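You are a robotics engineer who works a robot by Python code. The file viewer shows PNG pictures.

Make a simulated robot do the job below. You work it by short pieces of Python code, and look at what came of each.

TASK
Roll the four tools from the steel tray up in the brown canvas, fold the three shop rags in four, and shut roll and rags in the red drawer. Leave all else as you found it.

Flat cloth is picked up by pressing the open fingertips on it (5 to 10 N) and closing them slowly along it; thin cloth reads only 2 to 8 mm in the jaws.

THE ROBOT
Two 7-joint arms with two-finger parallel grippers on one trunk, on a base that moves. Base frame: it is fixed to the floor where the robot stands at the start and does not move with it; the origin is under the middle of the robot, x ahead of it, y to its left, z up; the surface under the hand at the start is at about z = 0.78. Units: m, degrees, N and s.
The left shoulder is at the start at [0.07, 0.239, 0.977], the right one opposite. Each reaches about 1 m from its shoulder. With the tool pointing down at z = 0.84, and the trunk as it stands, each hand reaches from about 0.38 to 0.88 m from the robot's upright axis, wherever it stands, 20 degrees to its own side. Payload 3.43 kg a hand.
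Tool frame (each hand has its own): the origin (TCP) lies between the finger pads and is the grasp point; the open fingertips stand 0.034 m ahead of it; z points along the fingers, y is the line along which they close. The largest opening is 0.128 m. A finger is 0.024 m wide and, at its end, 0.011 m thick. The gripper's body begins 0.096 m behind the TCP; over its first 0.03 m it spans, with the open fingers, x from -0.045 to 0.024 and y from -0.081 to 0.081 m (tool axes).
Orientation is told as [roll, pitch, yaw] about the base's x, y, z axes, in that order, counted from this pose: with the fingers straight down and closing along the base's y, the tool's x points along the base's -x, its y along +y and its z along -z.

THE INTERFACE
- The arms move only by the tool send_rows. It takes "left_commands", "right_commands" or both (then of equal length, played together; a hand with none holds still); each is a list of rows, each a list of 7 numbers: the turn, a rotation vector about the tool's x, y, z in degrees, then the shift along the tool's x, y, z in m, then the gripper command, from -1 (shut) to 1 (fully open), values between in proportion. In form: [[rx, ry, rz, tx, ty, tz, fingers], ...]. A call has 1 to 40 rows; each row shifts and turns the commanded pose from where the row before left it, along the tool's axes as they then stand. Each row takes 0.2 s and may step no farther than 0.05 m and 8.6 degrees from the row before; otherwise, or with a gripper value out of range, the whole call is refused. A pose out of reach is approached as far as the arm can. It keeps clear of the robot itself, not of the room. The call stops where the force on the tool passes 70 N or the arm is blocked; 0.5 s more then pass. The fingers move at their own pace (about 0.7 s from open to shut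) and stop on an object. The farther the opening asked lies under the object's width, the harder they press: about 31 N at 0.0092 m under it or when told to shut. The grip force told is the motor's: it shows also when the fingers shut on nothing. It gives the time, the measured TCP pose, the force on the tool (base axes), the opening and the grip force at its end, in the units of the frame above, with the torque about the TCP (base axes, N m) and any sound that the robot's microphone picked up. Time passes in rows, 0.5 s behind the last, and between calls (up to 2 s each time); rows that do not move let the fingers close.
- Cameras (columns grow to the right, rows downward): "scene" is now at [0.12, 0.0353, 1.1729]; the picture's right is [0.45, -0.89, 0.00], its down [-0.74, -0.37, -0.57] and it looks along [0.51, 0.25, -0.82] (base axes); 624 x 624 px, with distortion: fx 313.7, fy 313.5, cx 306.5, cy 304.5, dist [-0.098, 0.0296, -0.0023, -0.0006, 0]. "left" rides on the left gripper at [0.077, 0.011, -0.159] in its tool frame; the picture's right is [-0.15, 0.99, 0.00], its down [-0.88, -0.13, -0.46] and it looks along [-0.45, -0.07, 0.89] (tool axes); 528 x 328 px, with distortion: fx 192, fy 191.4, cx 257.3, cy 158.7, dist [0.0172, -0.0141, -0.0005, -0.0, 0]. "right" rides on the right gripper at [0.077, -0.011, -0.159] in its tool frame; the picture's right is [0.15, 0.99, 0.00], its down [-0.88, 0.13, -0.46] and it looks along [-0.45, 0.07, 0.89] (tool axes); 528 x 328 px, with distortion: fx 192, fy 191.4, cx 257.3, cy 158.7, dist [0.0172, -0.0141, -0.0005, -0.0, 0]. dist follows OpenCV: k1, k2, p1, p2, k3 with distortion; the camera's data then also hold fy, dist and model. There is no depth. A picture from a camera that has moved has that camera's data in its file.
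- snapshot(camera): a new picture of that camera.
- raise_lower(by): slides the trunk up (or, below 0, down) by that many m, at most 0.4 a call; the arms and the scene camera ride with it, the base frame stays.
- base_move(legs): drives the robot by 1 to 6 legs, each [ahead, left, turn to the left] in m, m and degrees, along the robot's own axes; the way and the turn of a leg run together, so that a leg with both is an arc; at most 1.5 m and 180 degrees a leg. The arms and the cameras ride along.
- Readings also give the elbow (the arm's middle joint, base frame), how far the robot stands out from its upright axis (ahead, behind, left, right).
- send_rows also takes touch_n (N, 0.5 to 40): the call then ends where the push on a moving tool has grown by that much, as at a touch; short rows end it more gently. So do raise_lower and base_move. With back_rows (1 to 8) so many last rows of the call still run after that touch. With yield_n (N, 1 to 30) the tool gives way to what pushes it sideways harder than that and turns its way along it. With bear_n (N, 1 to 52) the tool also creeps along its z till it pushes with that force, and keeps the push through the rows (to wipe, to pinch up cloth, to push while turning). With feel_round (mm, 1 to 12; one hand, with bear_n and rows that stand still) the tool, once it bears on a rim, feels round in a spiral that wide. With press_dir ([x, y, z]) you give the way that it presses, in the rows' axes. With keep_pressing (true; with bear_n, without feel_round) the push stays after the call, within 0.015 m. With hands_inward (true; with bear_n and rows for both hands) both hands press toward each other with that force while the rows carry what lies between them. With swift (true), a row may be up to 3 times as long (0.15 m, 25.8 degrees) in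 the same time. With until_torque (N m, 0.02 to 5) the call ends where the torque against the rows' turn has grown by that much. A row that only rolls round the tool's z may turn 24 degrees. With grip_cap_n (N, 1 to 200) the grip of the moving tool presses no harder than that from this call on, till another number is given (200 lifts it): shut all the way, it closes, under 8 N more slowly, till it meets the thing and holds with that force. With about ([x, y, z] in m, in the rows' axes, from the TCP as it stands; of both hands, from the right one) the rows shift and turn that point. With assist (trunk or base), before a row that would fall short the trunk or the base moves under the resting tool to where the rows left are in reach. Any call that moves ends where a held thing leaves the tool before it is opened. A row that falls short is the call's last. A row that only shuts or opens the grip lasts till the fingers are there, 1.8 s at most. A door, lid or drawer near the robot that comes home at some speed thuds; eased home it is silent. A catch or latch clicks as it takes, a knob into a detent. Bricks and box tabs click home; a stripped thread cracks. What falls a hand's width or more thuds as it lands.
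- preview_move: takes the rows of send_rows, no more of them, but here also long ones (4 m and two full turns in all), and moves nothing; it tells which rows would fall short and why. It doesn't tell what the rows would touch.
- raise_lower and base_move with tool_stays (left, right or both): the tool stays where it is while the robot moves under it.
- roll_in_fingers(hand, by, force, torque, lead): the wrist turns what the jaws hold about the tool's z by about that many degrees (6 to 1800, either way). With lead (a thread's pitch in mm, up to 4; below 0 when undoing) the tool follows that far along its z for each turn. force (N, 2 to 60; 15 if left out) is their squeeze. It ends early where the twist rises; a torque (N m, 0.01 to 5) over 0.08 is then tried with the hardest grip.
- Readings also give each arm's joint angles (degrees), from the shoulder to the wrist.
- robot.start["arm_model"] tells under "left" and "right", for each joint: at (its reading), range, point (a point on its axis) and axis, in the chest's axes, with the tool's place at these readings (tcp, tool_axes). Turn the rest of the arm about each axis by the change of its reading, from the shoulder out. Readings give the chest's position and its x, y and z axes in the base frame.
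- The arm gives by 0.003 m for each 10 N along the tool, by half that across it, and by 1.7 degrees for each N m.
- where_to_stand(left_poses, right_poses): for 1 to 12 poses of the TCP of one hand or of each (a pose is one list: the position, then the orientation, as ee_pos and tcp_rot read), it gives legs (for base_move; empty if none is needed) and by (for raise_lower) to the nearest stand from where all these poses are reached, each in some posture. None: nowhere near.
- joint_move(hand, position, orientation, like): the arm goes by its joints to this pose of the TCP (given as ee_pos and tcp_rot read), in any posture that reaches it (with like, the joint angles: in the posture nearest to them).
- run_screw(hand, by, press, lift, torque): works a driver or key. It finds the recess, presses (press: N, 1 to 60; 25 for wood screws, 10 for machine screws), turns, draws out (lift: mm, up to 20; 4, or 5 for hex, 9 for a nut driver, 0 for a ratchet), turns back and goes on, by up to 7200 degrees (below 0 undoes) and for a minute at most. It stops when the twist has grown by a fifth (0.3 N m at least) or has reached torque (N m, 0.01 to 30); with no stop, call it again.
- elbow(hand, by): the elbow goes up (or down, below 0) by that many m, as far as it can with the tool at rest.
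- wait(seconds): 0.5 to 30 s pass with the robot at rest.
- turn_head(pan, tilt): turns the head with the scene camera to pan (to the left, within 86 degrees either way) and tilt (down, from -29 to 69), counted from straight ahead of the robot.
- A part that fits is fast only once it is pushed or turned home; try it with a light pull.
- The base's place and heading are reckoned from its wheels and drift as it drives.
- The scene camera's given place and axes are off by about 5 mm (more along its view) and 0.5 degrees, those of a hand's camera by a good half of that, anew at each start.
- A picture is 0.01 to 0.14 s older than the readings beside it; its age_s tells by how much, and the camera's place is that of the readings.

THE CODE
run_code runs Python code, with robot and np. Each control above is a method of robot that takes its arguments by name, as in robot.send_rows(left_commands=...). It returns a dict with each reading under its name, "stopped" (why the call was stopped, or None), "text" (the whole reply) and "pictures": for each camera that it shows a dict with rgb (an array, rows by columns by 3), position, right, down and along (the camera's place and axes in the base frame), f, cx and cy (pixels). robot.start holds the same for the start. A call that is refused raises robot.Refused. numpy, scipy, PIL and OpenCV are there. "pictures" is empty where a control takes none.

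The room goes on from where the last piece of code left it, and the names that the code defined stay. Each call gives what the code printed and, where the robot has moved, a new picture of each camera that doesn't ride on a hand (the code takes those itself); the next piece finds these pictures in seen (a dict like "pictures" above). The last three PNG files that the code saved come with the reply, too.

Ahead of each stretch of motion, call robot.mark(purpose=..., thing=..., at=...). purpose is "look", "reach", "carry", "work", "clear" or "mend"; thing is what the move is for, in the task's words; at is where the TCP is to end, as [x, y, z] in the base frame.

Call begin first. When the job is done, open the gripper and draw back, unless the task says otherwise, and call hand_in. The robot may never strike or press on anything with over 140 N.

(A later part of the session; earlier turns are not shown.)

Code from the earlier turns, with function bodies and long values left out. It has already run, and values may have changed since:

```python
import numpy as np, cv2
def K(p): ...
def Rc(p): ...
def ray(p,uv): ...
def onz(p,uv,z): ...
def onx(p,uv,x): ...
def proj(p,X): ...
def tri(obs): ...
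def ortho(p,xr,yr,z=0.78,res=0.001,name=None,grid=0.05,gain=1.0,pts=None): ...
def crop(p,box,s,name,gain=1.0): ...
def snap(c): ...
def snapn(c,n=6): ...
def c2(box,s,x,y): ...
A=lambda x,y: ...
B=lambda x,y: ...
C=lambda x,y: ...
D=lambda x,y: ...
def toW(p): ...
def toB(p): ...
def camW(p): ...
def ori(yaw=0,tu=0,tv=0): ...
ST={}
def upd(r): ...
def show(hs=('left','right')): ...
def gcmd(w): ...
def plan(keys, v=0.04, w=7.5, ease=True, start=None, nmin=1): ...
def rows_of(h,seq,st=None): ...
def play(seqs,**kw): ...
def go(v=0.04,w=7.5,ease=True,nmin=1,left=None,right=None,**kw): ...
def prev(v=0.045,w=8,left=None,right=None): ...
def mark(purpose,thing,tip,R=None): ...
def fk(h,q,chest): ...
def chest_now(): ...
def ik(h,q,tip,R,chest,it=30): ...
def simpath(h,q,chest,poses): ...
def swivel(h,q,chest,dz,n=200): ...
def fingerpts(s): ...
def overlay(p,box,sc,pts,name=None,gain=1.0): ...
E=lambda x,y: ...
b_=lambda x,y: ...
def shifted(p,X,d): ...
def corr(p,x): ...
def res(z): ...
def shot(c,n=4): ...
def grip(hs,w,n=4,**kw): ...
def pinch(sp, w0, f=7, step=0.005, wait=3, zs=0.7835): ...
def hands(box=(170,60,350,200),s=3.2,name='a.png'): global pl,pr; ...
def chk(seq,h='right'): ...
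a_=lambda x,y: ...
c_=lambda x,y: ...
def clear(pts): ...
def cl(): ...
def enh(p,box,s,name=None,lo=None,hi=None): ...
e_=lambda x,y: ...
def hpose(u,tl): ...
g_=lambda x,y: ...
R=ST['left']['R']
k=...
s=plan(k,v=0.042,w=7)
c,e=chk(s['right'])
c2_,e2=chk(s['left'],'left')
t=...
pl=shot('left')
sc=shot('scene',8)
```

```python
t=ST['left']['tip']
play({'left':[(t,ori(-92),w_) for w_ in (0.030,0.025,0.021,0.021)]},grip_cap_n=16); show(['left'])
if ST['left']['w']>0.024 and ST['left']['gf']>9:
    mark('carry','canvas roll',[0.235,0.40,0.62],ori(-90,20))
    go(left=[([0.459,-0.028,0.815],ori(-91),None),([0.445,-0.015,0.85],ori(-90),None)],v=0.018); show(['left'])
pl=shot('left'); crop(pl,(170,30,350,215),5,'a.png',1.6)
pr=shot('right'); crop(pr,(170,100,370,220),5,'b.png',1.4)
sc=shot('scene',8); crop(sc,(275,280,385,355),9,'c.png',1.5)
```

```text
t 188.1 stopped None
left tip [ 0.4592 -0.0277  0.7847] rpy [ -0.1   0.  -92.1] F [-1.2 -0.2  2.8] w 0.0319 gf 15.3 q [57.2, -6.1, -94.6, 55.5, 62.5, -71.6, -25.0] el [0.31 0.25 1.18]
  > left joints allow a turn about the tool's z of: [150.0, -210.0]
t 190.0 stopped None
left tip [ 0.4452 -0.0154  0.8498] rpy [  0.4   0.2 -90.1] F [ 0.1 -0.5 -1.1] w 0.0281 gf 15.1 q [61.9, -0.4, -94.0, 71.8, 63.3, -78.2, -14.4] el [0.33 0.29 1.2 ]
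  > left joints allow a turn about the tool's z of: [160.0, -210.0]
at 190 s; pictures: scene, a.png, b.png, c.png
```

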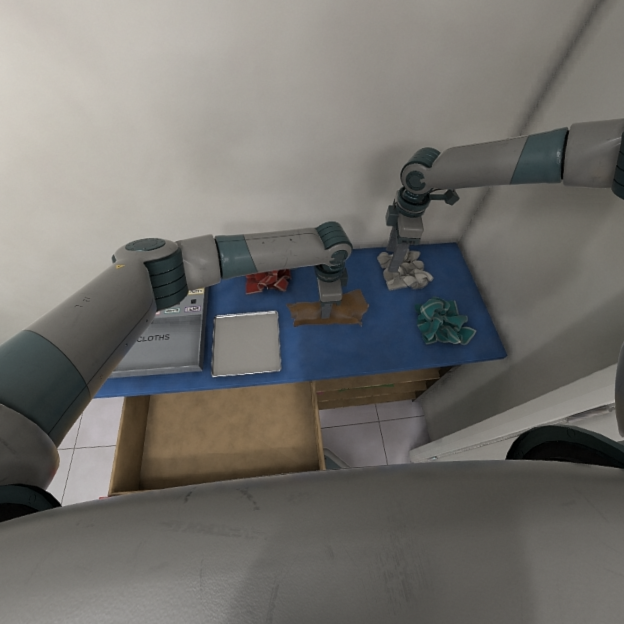

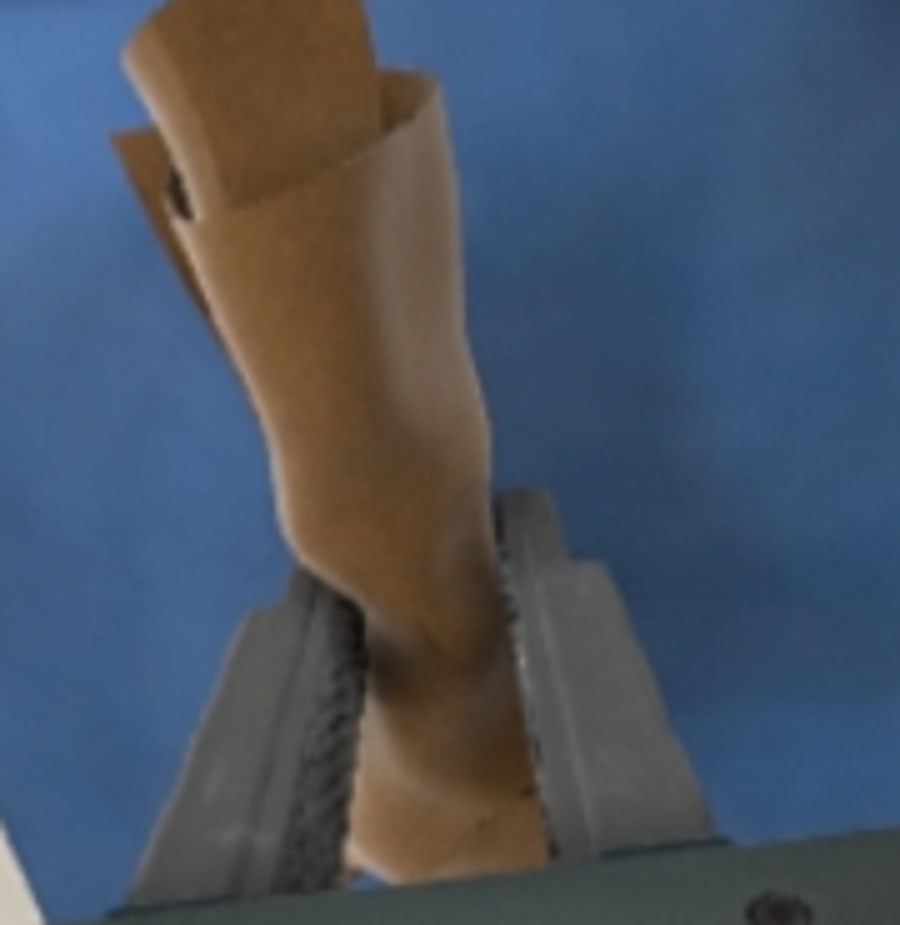

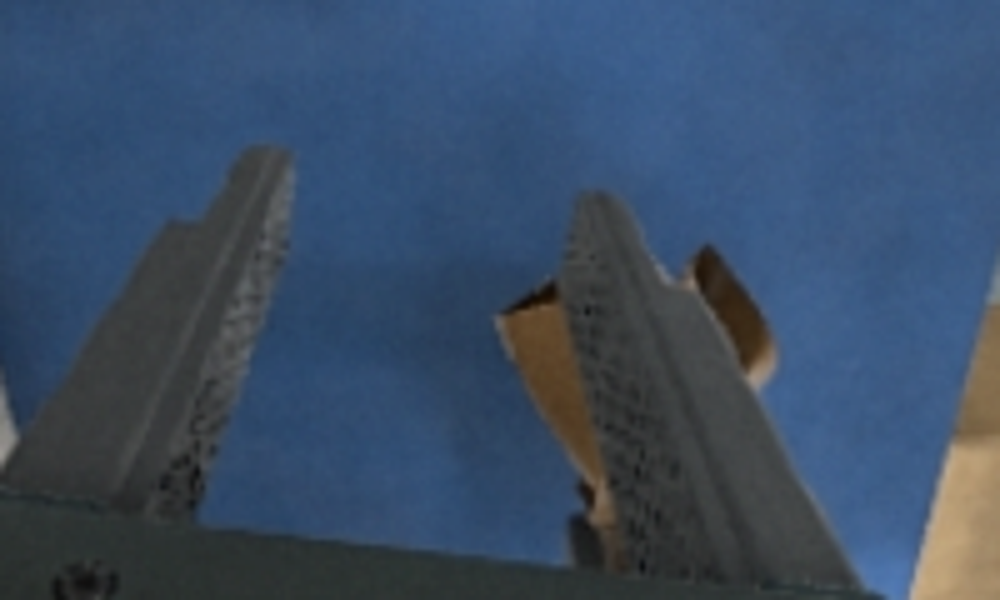

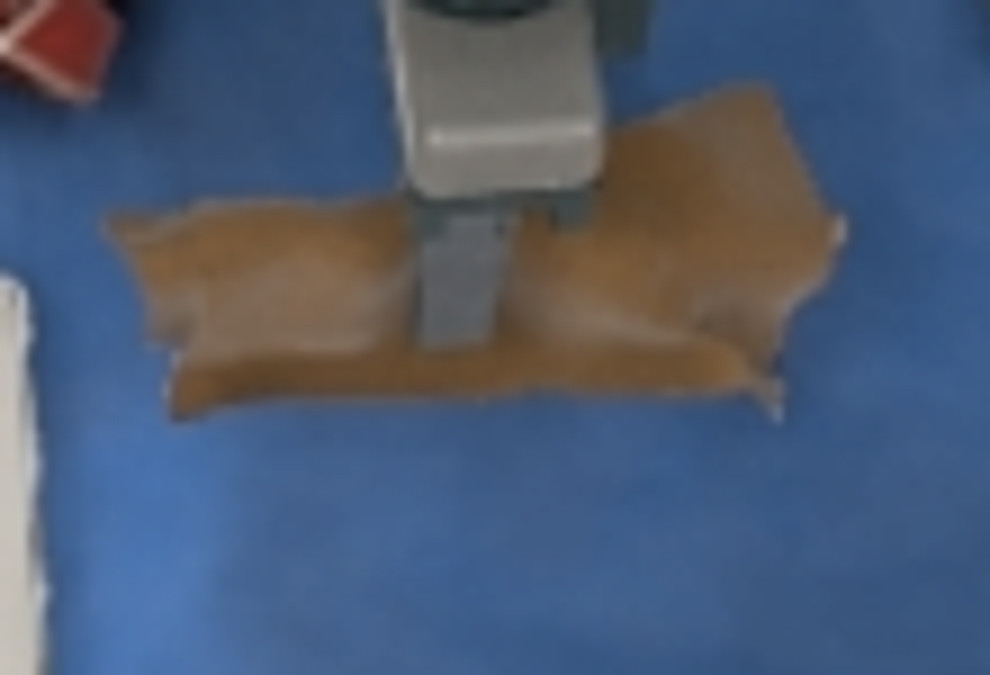

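```python
a_=lambda x,y:c2((170,30),5,x,y); b_=lambda x,y:c2((170,100),5,x,y); c_=lambda x,y:c2((275,280),9,x,y)
print('inner left',tri([(pl,a_(122,50)),(sc,c_(105,218))]))
print('outer left far',tri([(pl,a_(440,75)),(sc,c_(190,203))]))
print('tail left',tri([(pl,a_(112,133)),(sc,c_(172,418))]))
print('right far',tri([(pr,b_(497,316)),(sc,c_(770,87))]))
print('tail right',tri([(pr,b_(707,245)),(sc,c_(782,420))]))
crop(pl,(150,0,350,215),5,'a.png',1.6)
```

```text
inner left (array([0.4266, 0.0791, 0.9239]), [array([ -2.2, -13. ]), array([2.2, 0.2])])
outer left far (array([0.4582, 0.0643, 0.8801]), [array([0.1, 7.8]), array([-1.8, -0.1])])
tail left (array([0.4017, 0.0705, 0.8497]), [array([0.1, 0.6]), array([-0.2, -0. ])])
right far (array([ 0.4987, -0.1257,  0.8585]), [array([ 1., -1.]), array([-0.6, -0.6])])
tail right (array([ 0.4113, -0.1225,  0.7972]), [array([ 0.8, -0.9]), array([-0.7, -0.5])])
at 190 s; pictures: a.png
```

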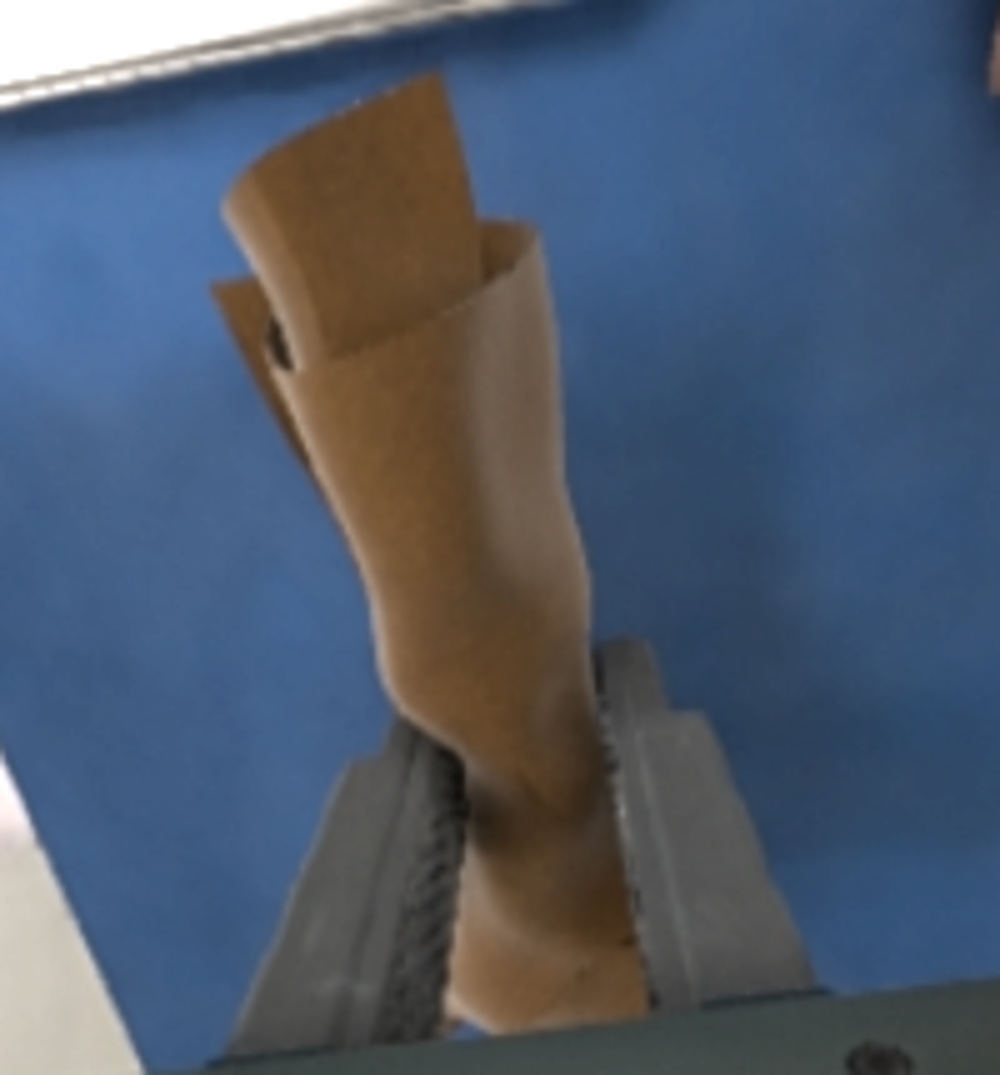

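```python
mark('carry','canvas roll',[0.24,0.42,0.622],ori(-90,25))
k=dict(left=[([0.42,0.03,0.872],ori(-90,2,-7),None),([0.30,0.2,0.875],ori(-90,6,-10),None),([0.195,0.385,0.84],ori(-90,14,-10),None),([0.19,0.415,0.745],ori(-90,26,-10),None),([0.25,0.42,0.68],ori(-90,36,-10),None),([0.285,0.42,0.66],ori(-90,38,-10),None)])
s=plan(k,v=0.03,w=5); c2_,e2=chk(s['left'],'left')
def bodypts(tip,R,w=0.03):
    return np.array([tip+R@np.array([x,y,z]) for x in(-0.045,0.024) for y in np.linspace(-0.081,0.081,7) for z in(-0.13,-0.16,-0.19)]+[tip+R@np.array([x,y,z]) for x in(-0.012,0.012) for y in(-w/2-0.02,w/2+0.02) for z in np.linspace(-0.13,-0.03,6)]+[tip+R@np.array([x,y,z]) for x in(0.06,0.11) for y in(-0.035,0.035) for z in(-0.18,-0.22)])
BOX=[((0.278,-0.53,0.752),(0.72,0.64,0.78)),((0.012,0.005,0.6),(0.046,0.565,0.757)),((0.03,0.02,0.6),(0.45,0.036,0.745)),((0.03,0.544,0.6),(0.45,0.56,0.745)),((0.322,0.328,0.78),(0.66,0.63,0.822))]
def boxd(P_): return [round(float(np.linalg.norm(np.maximum(np.maximum(np.array(a)-P_,P_-np.array(b)),0),axis=1).min()),3) for a,b in BOX]
d=boxd(np.vstack([bodypts(a,b) for a,b,_ in s['left']])); print(d)
if e2<0.002 and min(d)>0.012: play(s); show(['left'])
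pl=shot('left'); crop(pl,(130,0,380,215),4,'a.png',1.5)
sc=shot('scene',8); crop(sc,(100,370,340,505),4.5,'c.png',1.4)
```

```text
left clear 0.225 err 0.000 [ 18.  53. -91.  92. -39. -35.  33.]
[0.017, 0.034, 0.142, 0.015, 0.051]
t 196.2 stopped stopped in row 26 (left hand): the held thing left the tool; the commanded pose is now the measured one
left tip [0.2846 0.4212 0.6592] rpy [ 38.4  -9.6 -93.5] F [-0.5 -1.1 -0.3] w 0.0205 gf 0.1 q [18.1, 53.3, -91.5, 92.4, -39.1, -35.3, 33.5] el [0.04 0.65 1.14]
  > left joints allow a turn about the tool's z of: [240.0, -310.0]
  > stopped in row 26 (left hand): the held thing left the tool; the commanded pose is now the measured one
at 197 s; pictures: scene, a.png, c.png
```

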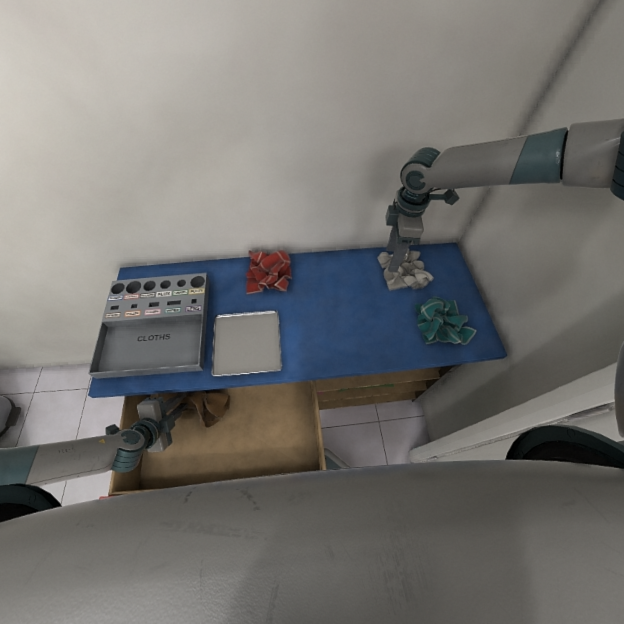

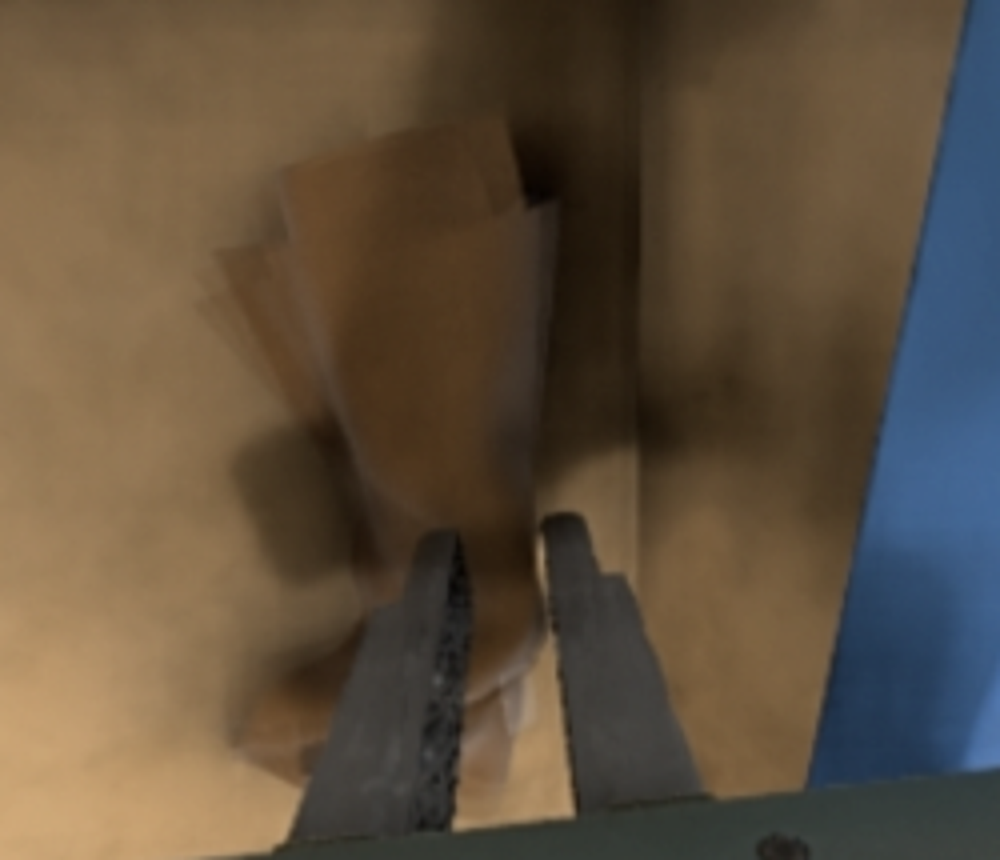

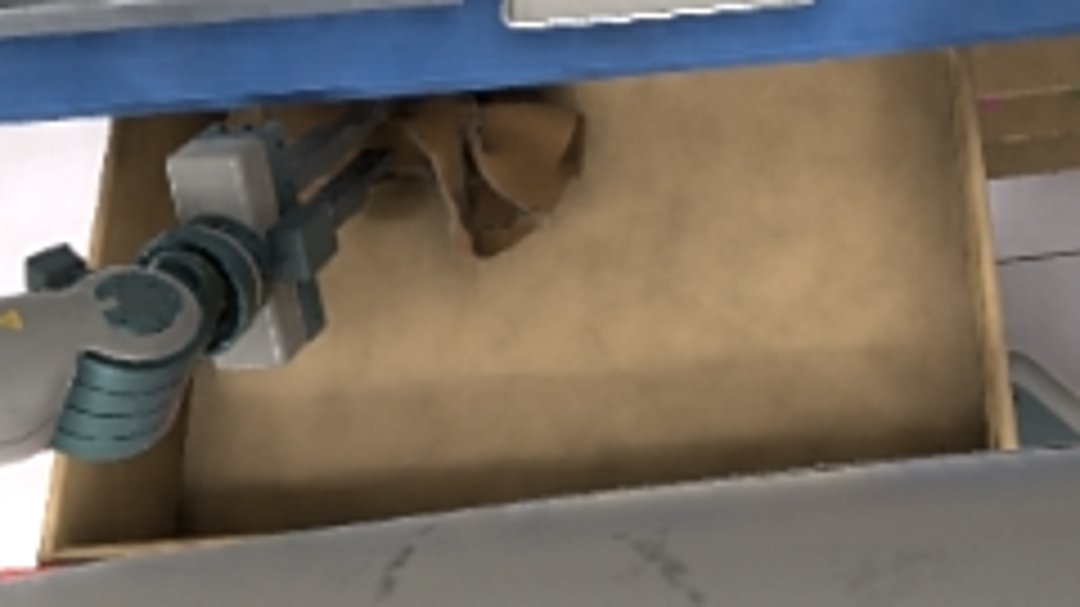

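```python
pl=shot('left',8); crop(pl,(150,10,330,215),5.5,'a.png',1.9)
sc=shot('scene',12); crop(sc,(140,380,250,440),10,'c.png',1.7)
ortho(pl,(0.2,0.42),(0.2,0.57),z=0.63,res=0.00035,grid=0.02,gain=1.9,name='b.png')
```

```text
at 197 s; pictures: a.png, c.png, b.png
```

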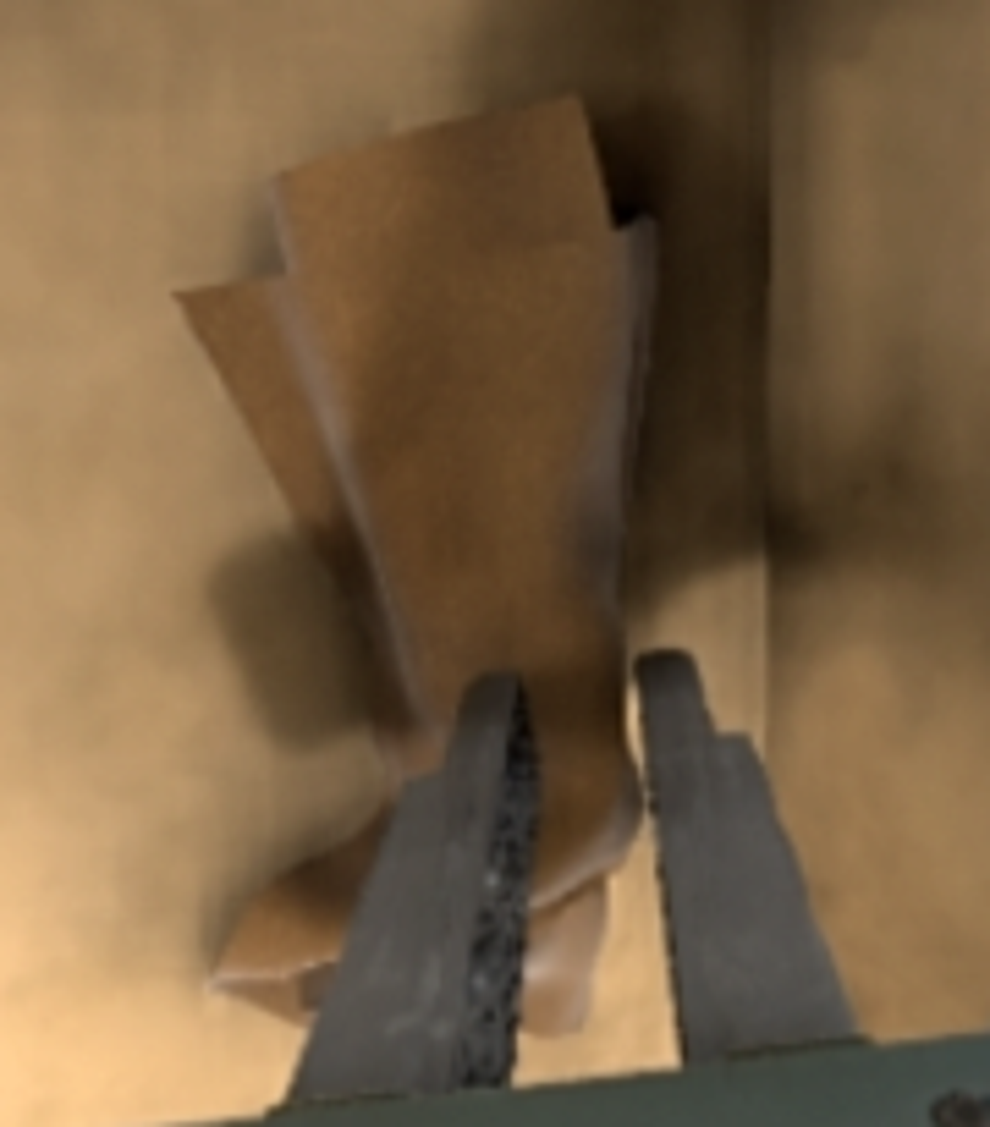

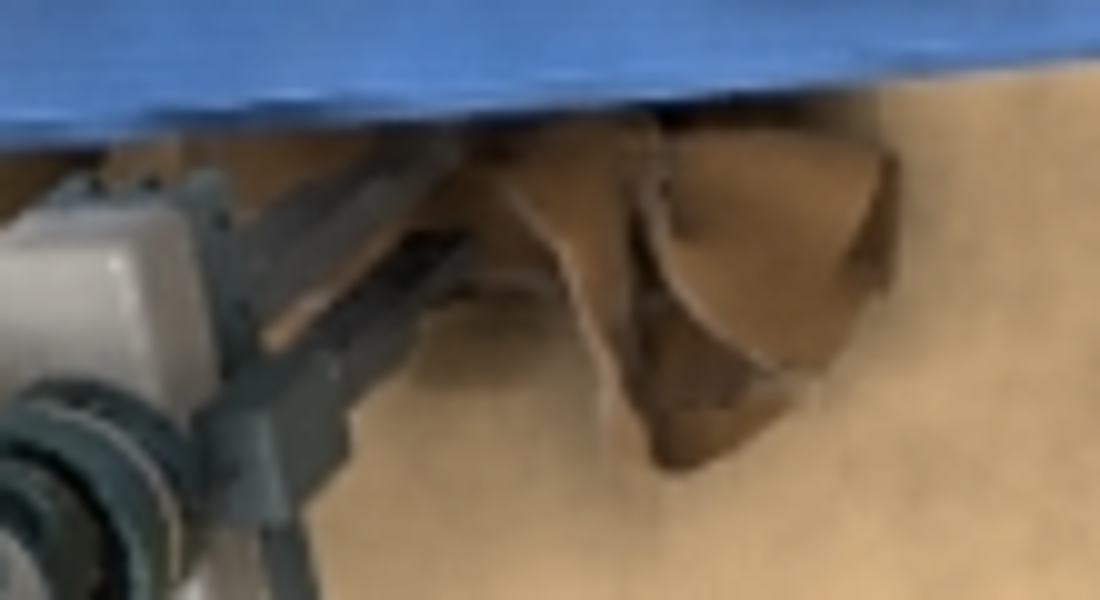

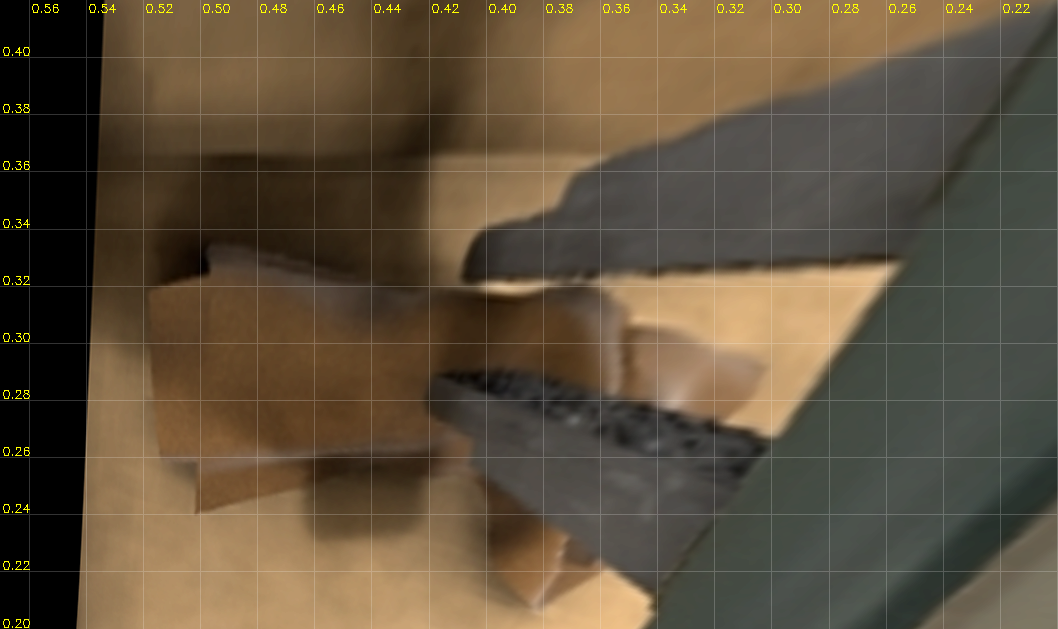

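```python
mark('mend','canvas roll',[0.235,0.37,0.69],ori(-90,30))
k=dict(left=[([0.262,0.41,0.685],ori(-90,36,-6),0.05),([0.222,0.345,0.70],ori(-90,30,0),0.11)])
s=plan(k,v=0.02,w=5); c2_,e2=chk(s['left'],'left')
d=boxd(np.vstack([bodypts(a,b,w_) for a,b,w_ in s['left']])); print(d)
if e2<0.002 and min(d)>0.012: play(s,grip_cap_n=200); show(['left'])
pl=shot('left',8); crop(pl,(190,10,390,215),5,'a.png',1.8)
sc=shot('scene',12); crop(sc,(140,380,250,440),10,'c.png',1.7)
ortho(pl,(0.18,0.40),(0.22,0.57),z=0.63,res=0.00035,grid=0.02,gain=1.9,name='b.png')
```

```text
left clear 0.545 err 0.000 [ 22.  48. -98. 111. -16. -64.  12.]
[0.003, 0.044, 0.265, 0.025, 0.053]
at 197 s; pictures: a.png, c.png, b.png
```

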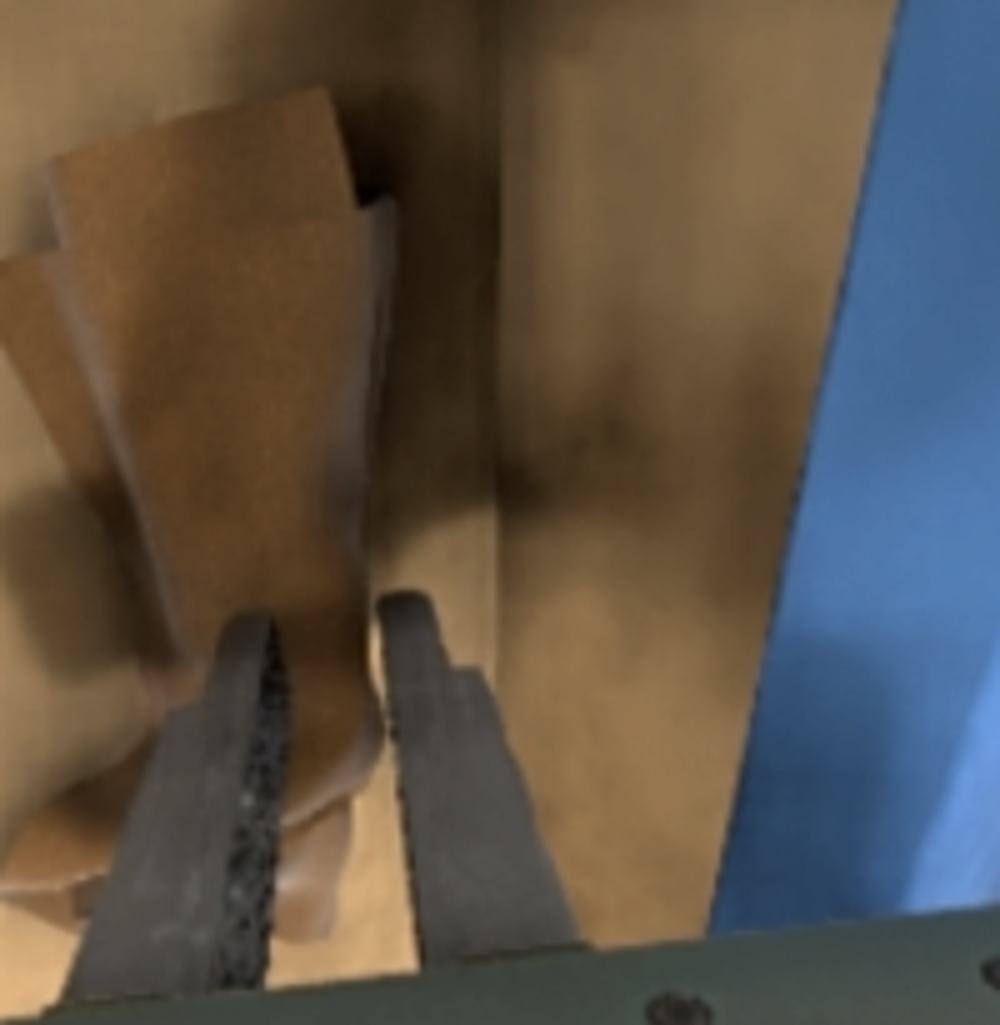

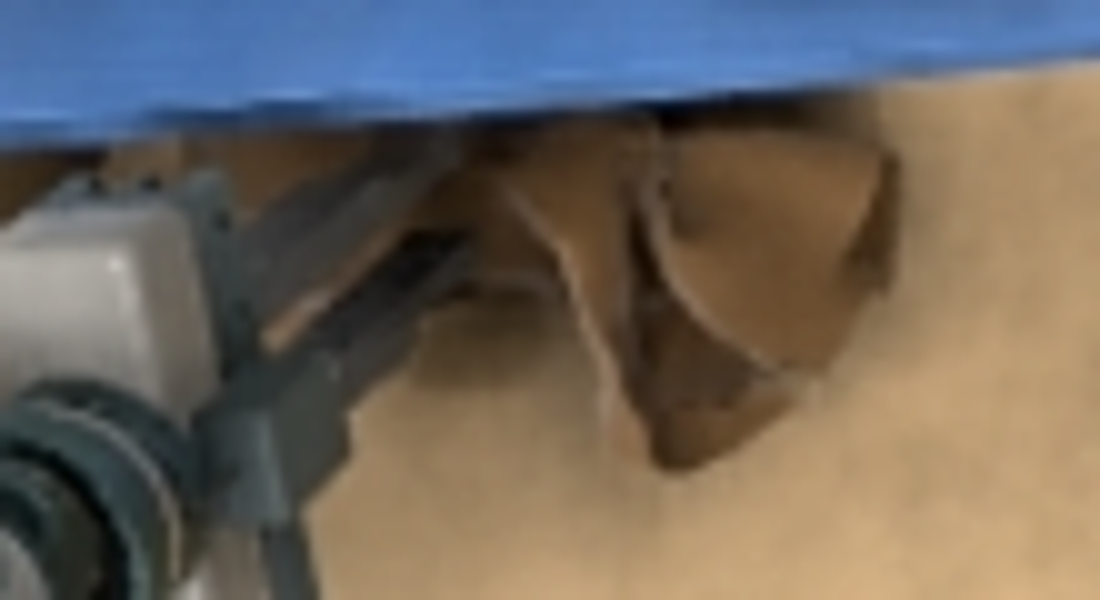

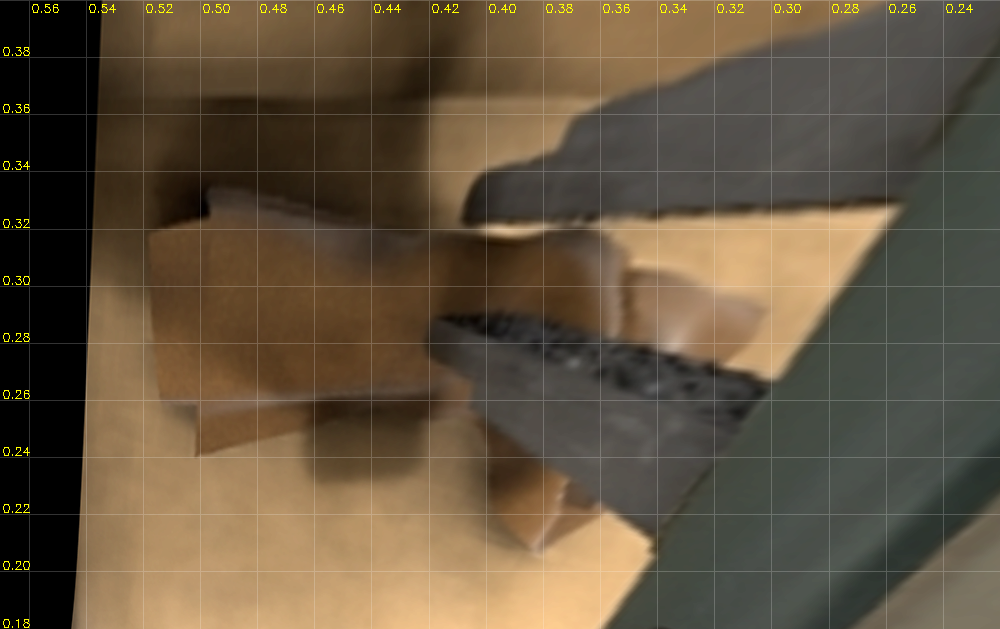

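```python
k=dict(left=[([0.255,0.41,0.682],ori(-90,36,-6),0.035),([0.21,0.335,0.69],ori(-90,32,0),0.085)])
s=plan(k,v=0.02,w=5); c2_,e2=chk(s['left'],'left')
d=boxd(np.vstack([bodypts(a,b,w_) for a,b,w_ in s['left']])); print(d)
if e2<0.002 and min(d)>0.012: play(s,grip_cap_n=200); show(['left'])
pl=shot('left',8); crop(pl,(210,0,410,205),5,'a.png',1.8)
sc=shot('scene',12); crop(sc,(140,380,250,440),10,'c.png',1.7)
ortho(pl,(0.18,0.40),(0.22,0.57),z=0.63,res=0.00035,grid=0.02,gain=1.9,name='b.png')
```

```text
left clear 0.547 err 0.000 [ 19.  47. -97. 109. -21. -65.  14.]
[0.021, 0.026, 0.254, 0.024, 0.059]
t 199.3 stopped None
left tip [0.21   0.3337 0.6899] rpy [ 31.9   0.1 -90.1] F [-0.  -0.4 -0.1] w 0.0847 gf 0.1 q [18.4, 46.5, -97.5, 109.5, -21.0, -65.8, 13.8] el [0.05 0.62 1.1 ]
  > left joints allow a turn about the tool's z of: [220.0, -270.0]
at 199 s; pictures: scene, a.png, c.png, b.png
```

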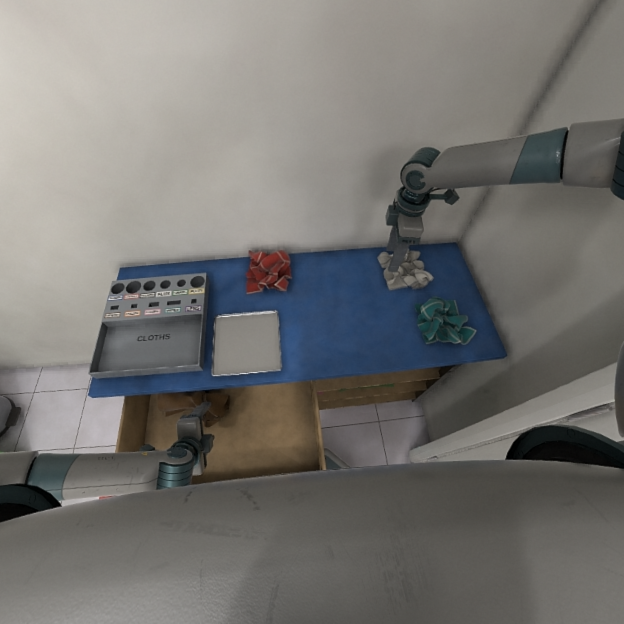

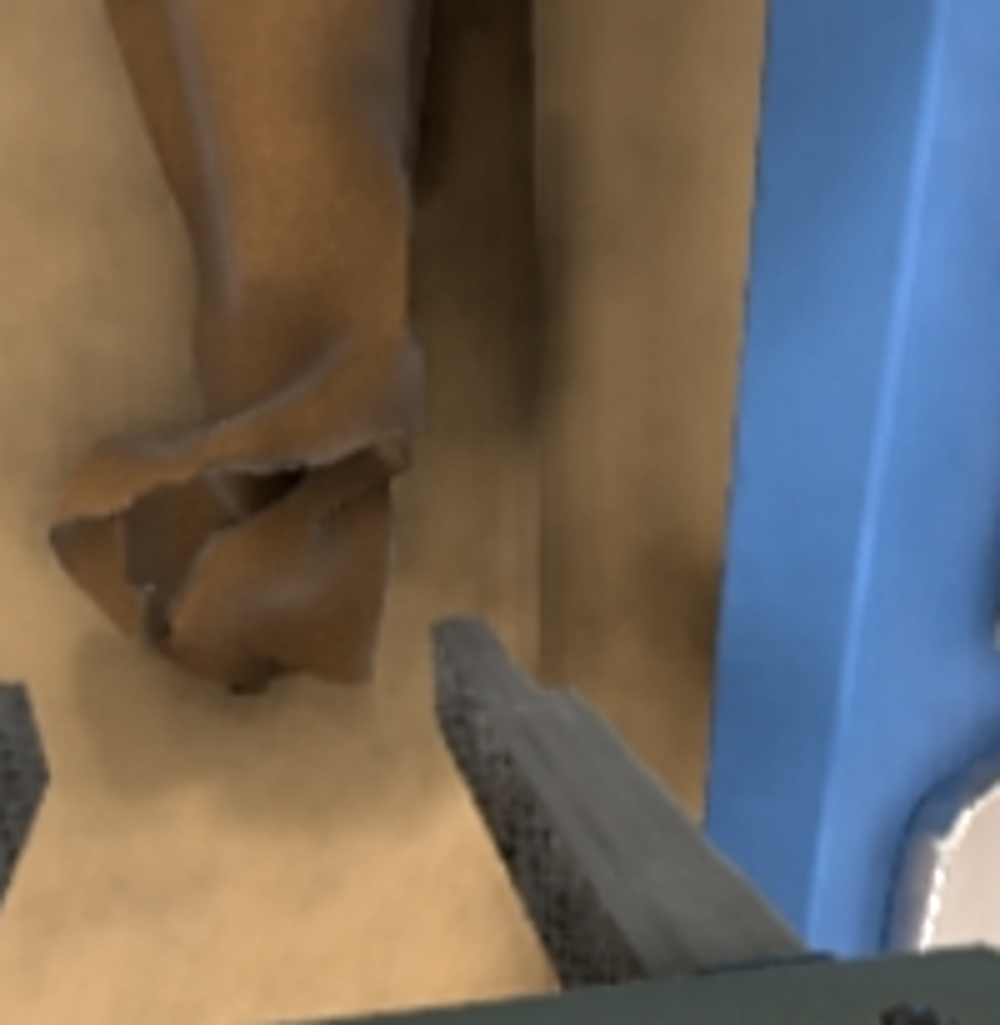

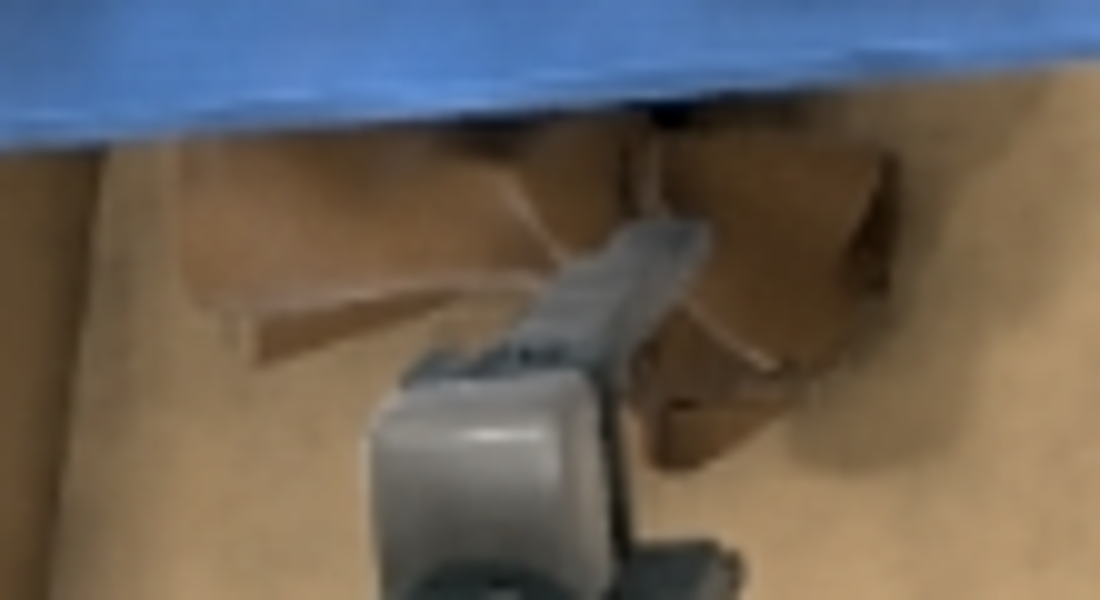

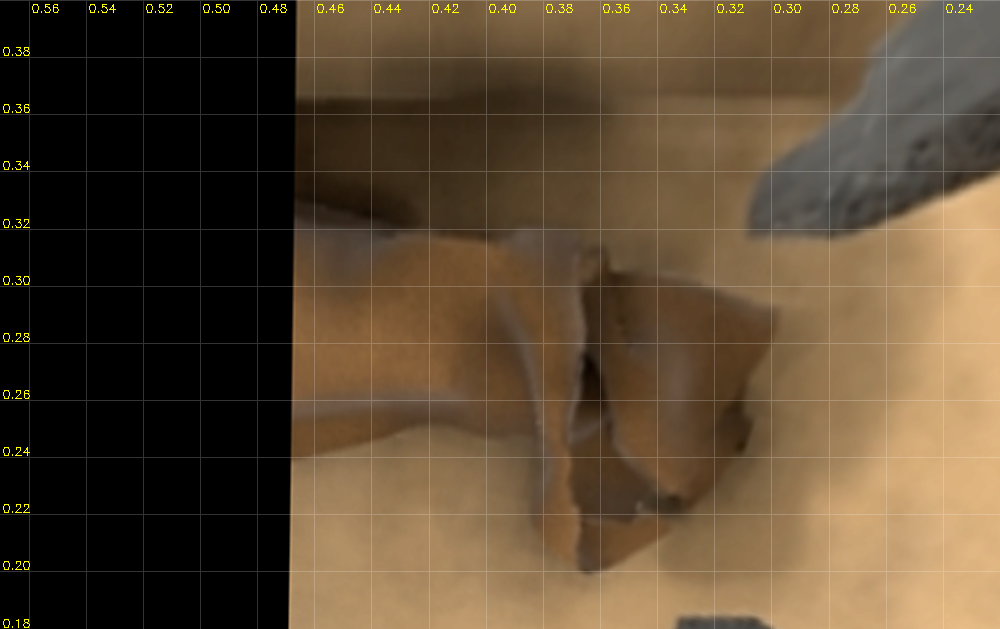

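```python
def bodypts(tip,R,w=0.03):
    L=[[x,y,z] for x in np.linspace(-0.045,0.024,5) for y in np.linspace(-0.081,0.081,9) for z in np.linspace(-0.13,-0.19,7)]
    L+=[[x,y,z] for x in(-0.012,0.012) for y in(-w/2-0.02,w/2+0.02) for z in np.linspace(-0.13,-0.035,8)]
    L+=[[x,y,z] for x in(0.06,0.11) for y in(-0.035,0.035) for z in(-0.175,-0.225)]
    L+=[[0.052*np.cos(a),0.052*np.sin(a),z] for a in np.arange(0,6.28,0.52) for z in np.linspace(-0.19,-0.32,6)]
    return tip+np.array(L)@R.T
print(onx(pl,[c2((210,0),5,765,20),c2((210,0),5,710,800)],0.278),onx(pl,[c2((210,0),5,935,20),c2((210,0),5,820,900)],0.278))
print('floor back',onz(pl,[c2((210,0),5,535,200)],0.613))
a_=lambda x,y:c2((210,0),5,x,y); c_=lambda x,y:c2((140,380),10,x,y)
print(tri([(pl,a_(372,684)),(sc,c_(890,150))]),tri([(pl,a_(52,535)),(sc,c_(665,470))]))
V=0.405
k=dict(left=[([0.20,0.37,0.70],ori(-50,28),0.06),([0.235,V,0.695],ori(-10,38),0.045),([0.30,V,0.675],ori(0,52),0.04),([0.335,V,0.655],ori(0,56),0.04),([0.344,V,0.632],ori(0,56),0.04),([0.30,V,0.628],ori(0,40),0.04),([0.26,V,0.624],ori(0,24),0.04),([0.228,V,0.622],ori(0,10),0.04)])
s=plan(k,v=0.02,w=6); chk(s['left'],'left')
for a,b,w_ in s['left'][::2]: P_=bodypts(a,b,w_); print(a,boxd(P_),P_[:,2].min().round(3))
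prev(**k)
```

```text
[[0.278  0.4324 0.754 ]
 [0.278  0.3061 0.7553]] [[0.278  0.4267 0.7772]
 [0.278  0.2933 0.7787]]
floor back [0.3841 0.4218 0.613 ]
(array([0.297 , 0.2917, 0.6215]), [array([-0.7,  0.6]), array([-0.3, -0.4])]) (array([0.2068, 0.3612, 0.6082]), [array([-0.8,  0.5]), array([-0.1, -0.4])])
left clear 0.479 err 0.000 [ 17.  48. -80.  94.  19. -49.  70.]
[0.2079 0.3364 0.6912] [0.035, 0.022, 0.251, 0.125, 0.084] 0.689
[0.2027 0.3466 0.6954] [0.041, 0.022, 0.247, 0.126, 0.089] 0.697
[0.2005 0.3571 0.6985] [0.047, 0.026, 0.247, 0.125, 0.094] 0.704
[0.2    0.3681 0.7   ] [0.053, 0.032, 0.252, 0.113, 0.1] 0.709
[0.2024 0.38   0.6997] [0.057, 0.039, 0.261, 0.102, 0.106] 0.711
[0.21   0.392  0.6987] [0.059, 0.033, 0.272, 0.092, 0.108] 0.712
[0.2222 0.4018 0.697 ] [0.057, 0.019, 0.284, 0.083, 0.107] 0.712
[0.2438 0.405  0.693 ] [0.049, 0.0, 0.291, 0.067, 0.101] 0.709
[0.2824 0.405  0.6816] [0.038, 0.0, 0.289, 0.058, 0.088] 0.695
[0.3194 0.405  0.6665] [0.034, 0.026, 0.288, 0.058, 0.082] 0.677
[0.3427 0.405  0.637 ] [0.019, 0.016, 0.288, 0.058, 0.07] 0.644
[0.3158 0.405  0.6289] [0.024, 0.032, 0.288, 0.058, 0.074] 0.645
[0.2848 0.405  0.6264] [0.029, 0.022, 0.288, 0.058, 0.076] 0.649
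[0.256  0.405  0.6237] [0.03, 0.04, 0.288, 0.058, 0.076] 0.652
[0.2325 0.405  0.6222] [0.029, 0.044, 0.288, 0.058, 0.076] 0.654
20 rows: every row is in reach
at 199 s; pictures: scene
```

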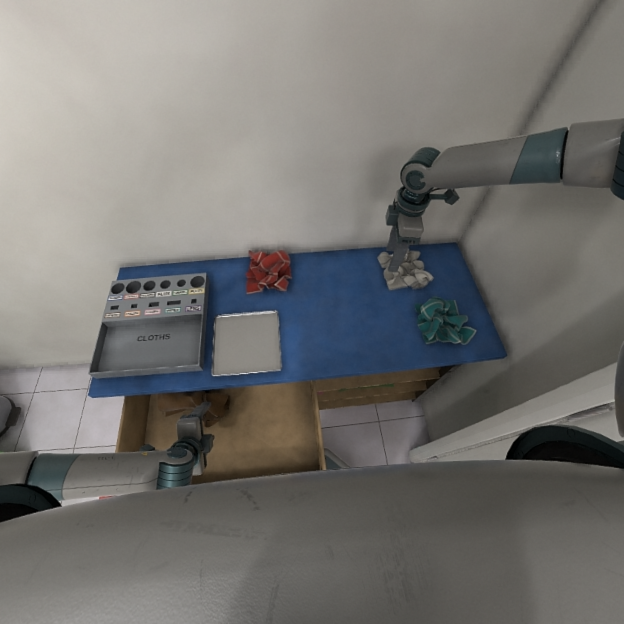

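```python
k=dict(left=[([0.225,0.37,0.695],ori(-50,28),0.06),([0.268,V,0.685],ori(-10,36),0.045),([0.315,V,0.667],ori(0,48),0.04),([0.337,V,0.652],ori(0,53),0.04)])
s=plan(k,v=0.02,w=7); chk(s['left'],'left')
d=boxd(np.vstack([bodypts(a,b,w_) for a,b,w_ in s['left']])); print(d)
mark('mend','canvas roll',[0.228,V,0.62],ori(0,10))
if min(d)>0.014:
    play(s); show(['left'])
    go(left=[([0.345,V,0.626],ori(0,53),0.04)],v=0.005,ease=False,touch_n=5); show(['left'])
    print(boxd(bodypts(ST['left']['tip'],ST['left']['R'])))
pl=shot('left',8); crop(pl,(110,40,420,215),3.6,'a.png',1.8)
```

```text
left clear 0.539 err 0.000 [ -4.  38. -55.  82. -57. -36. 109.]
[0.018, 0.018, 0.246, 0.058, 0.063]
t 203.2 stopped None
left tip [0.3363 0.4051 0.6519] rpy [ -0.4 -52.8   0.5] F [-0.5 -1.5 -0.4] w 0.0395 gf 0.0 q [-3.9, 38.1, -55.0, 82.9, -56.1, -36.2, 109.0] el [-0.06  0.57  1.05]
  > left joints allow a turn about the tool's z of: [320.0, -240.0]
t 204.9 stopped None
left tip [0.3461 0.4047 0.6261] rpy [  0.4 -53.4  -0.2] F [ 0.4 -1.5  0.3] w 0.0395 gf 0.1 q [-2.6, 34.4, -54.1, 75.2, -62.5, -33.4, 114.1] el [-0.05  0.55  1.04]
  > left joints allow a turn about the tool's z of: [330.0, -250.0]
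[0.015, 0.022, 0.287, 0.059, 0.067]
at 205 s; pictures: scene, a.png
```

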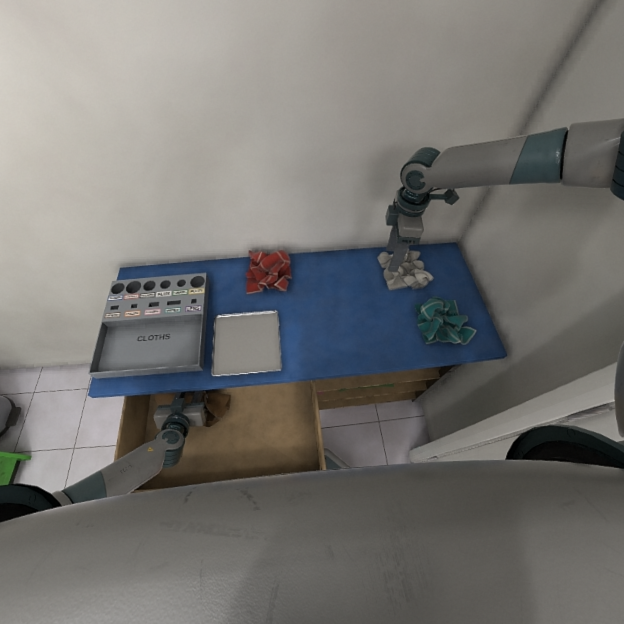

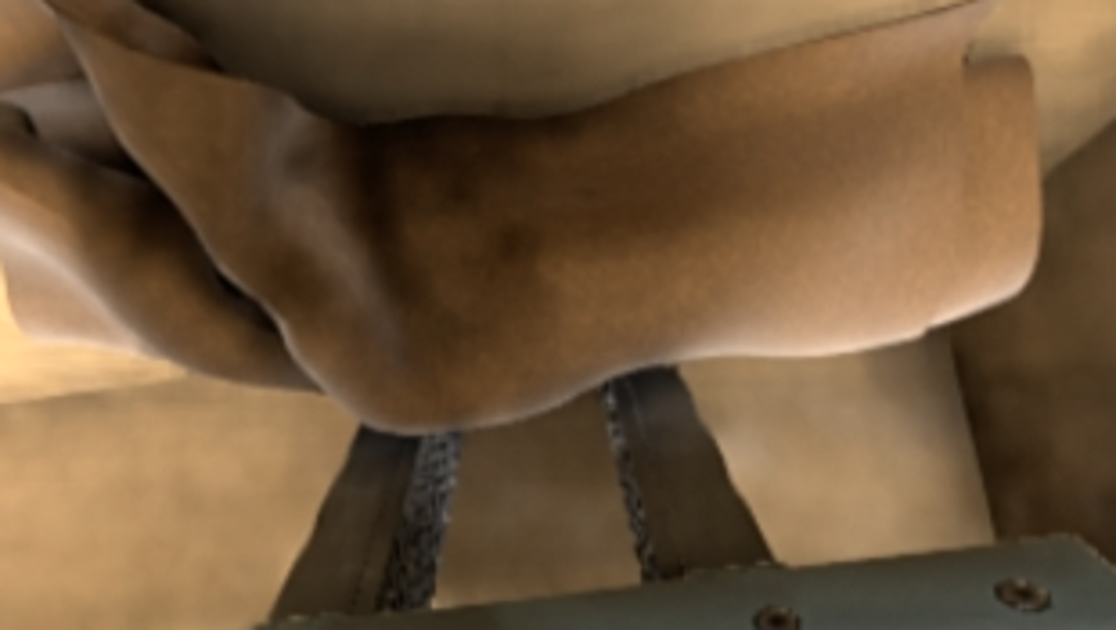

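```python
k=dict(left=[([0.325,V,0.624],ori(0,46),0.04),([0.295,V,0.622],ori(0,35),0.04),([0.262,V,0.62],ori(0,22),0.04),([0.232,V,0.619],ori(0,10),0.04)])
s=plan(k,v=0.013,w=4); chk(s['left'],'left')
d=boxd(np.vstack([bodypts(a,b,w_) for a,b,w_ in s['left']])); print(d)
if min(d)>0.012: play(s); show(['left'])
pl=shot('left',8); crop(pl,(100,0,430,200),3.5,'a.png',1.7)
ortho(pl,(0.08,0.30),(0.24,0.57),z=0.62,res=0.0003,grid=0.02,gain=1.7,name='b.png')
```

```text
left clear 0.475 err 0.000 [ 16.  47. -78.  93.  20. -49.  68.]
[0.015, 0.029, 0.287, 0.058, 0.067]
t 208.2 stopped None
left tip [0.232  0.4058 0.6189] rpy [-0.1 -9.9 -0. ] F [ 0.4 -0.   0.6] w 0.0395 gf 0.0 q [16.2, 47.2, -77.9, 93.4, 19.8, -49.3, 68.0] el [0.04 0.62 1.11]
  > left joints allow a turn about the tool's z of: [300.0, -200.0]
at 208 s; pictures: scene, a.png, b.png
```

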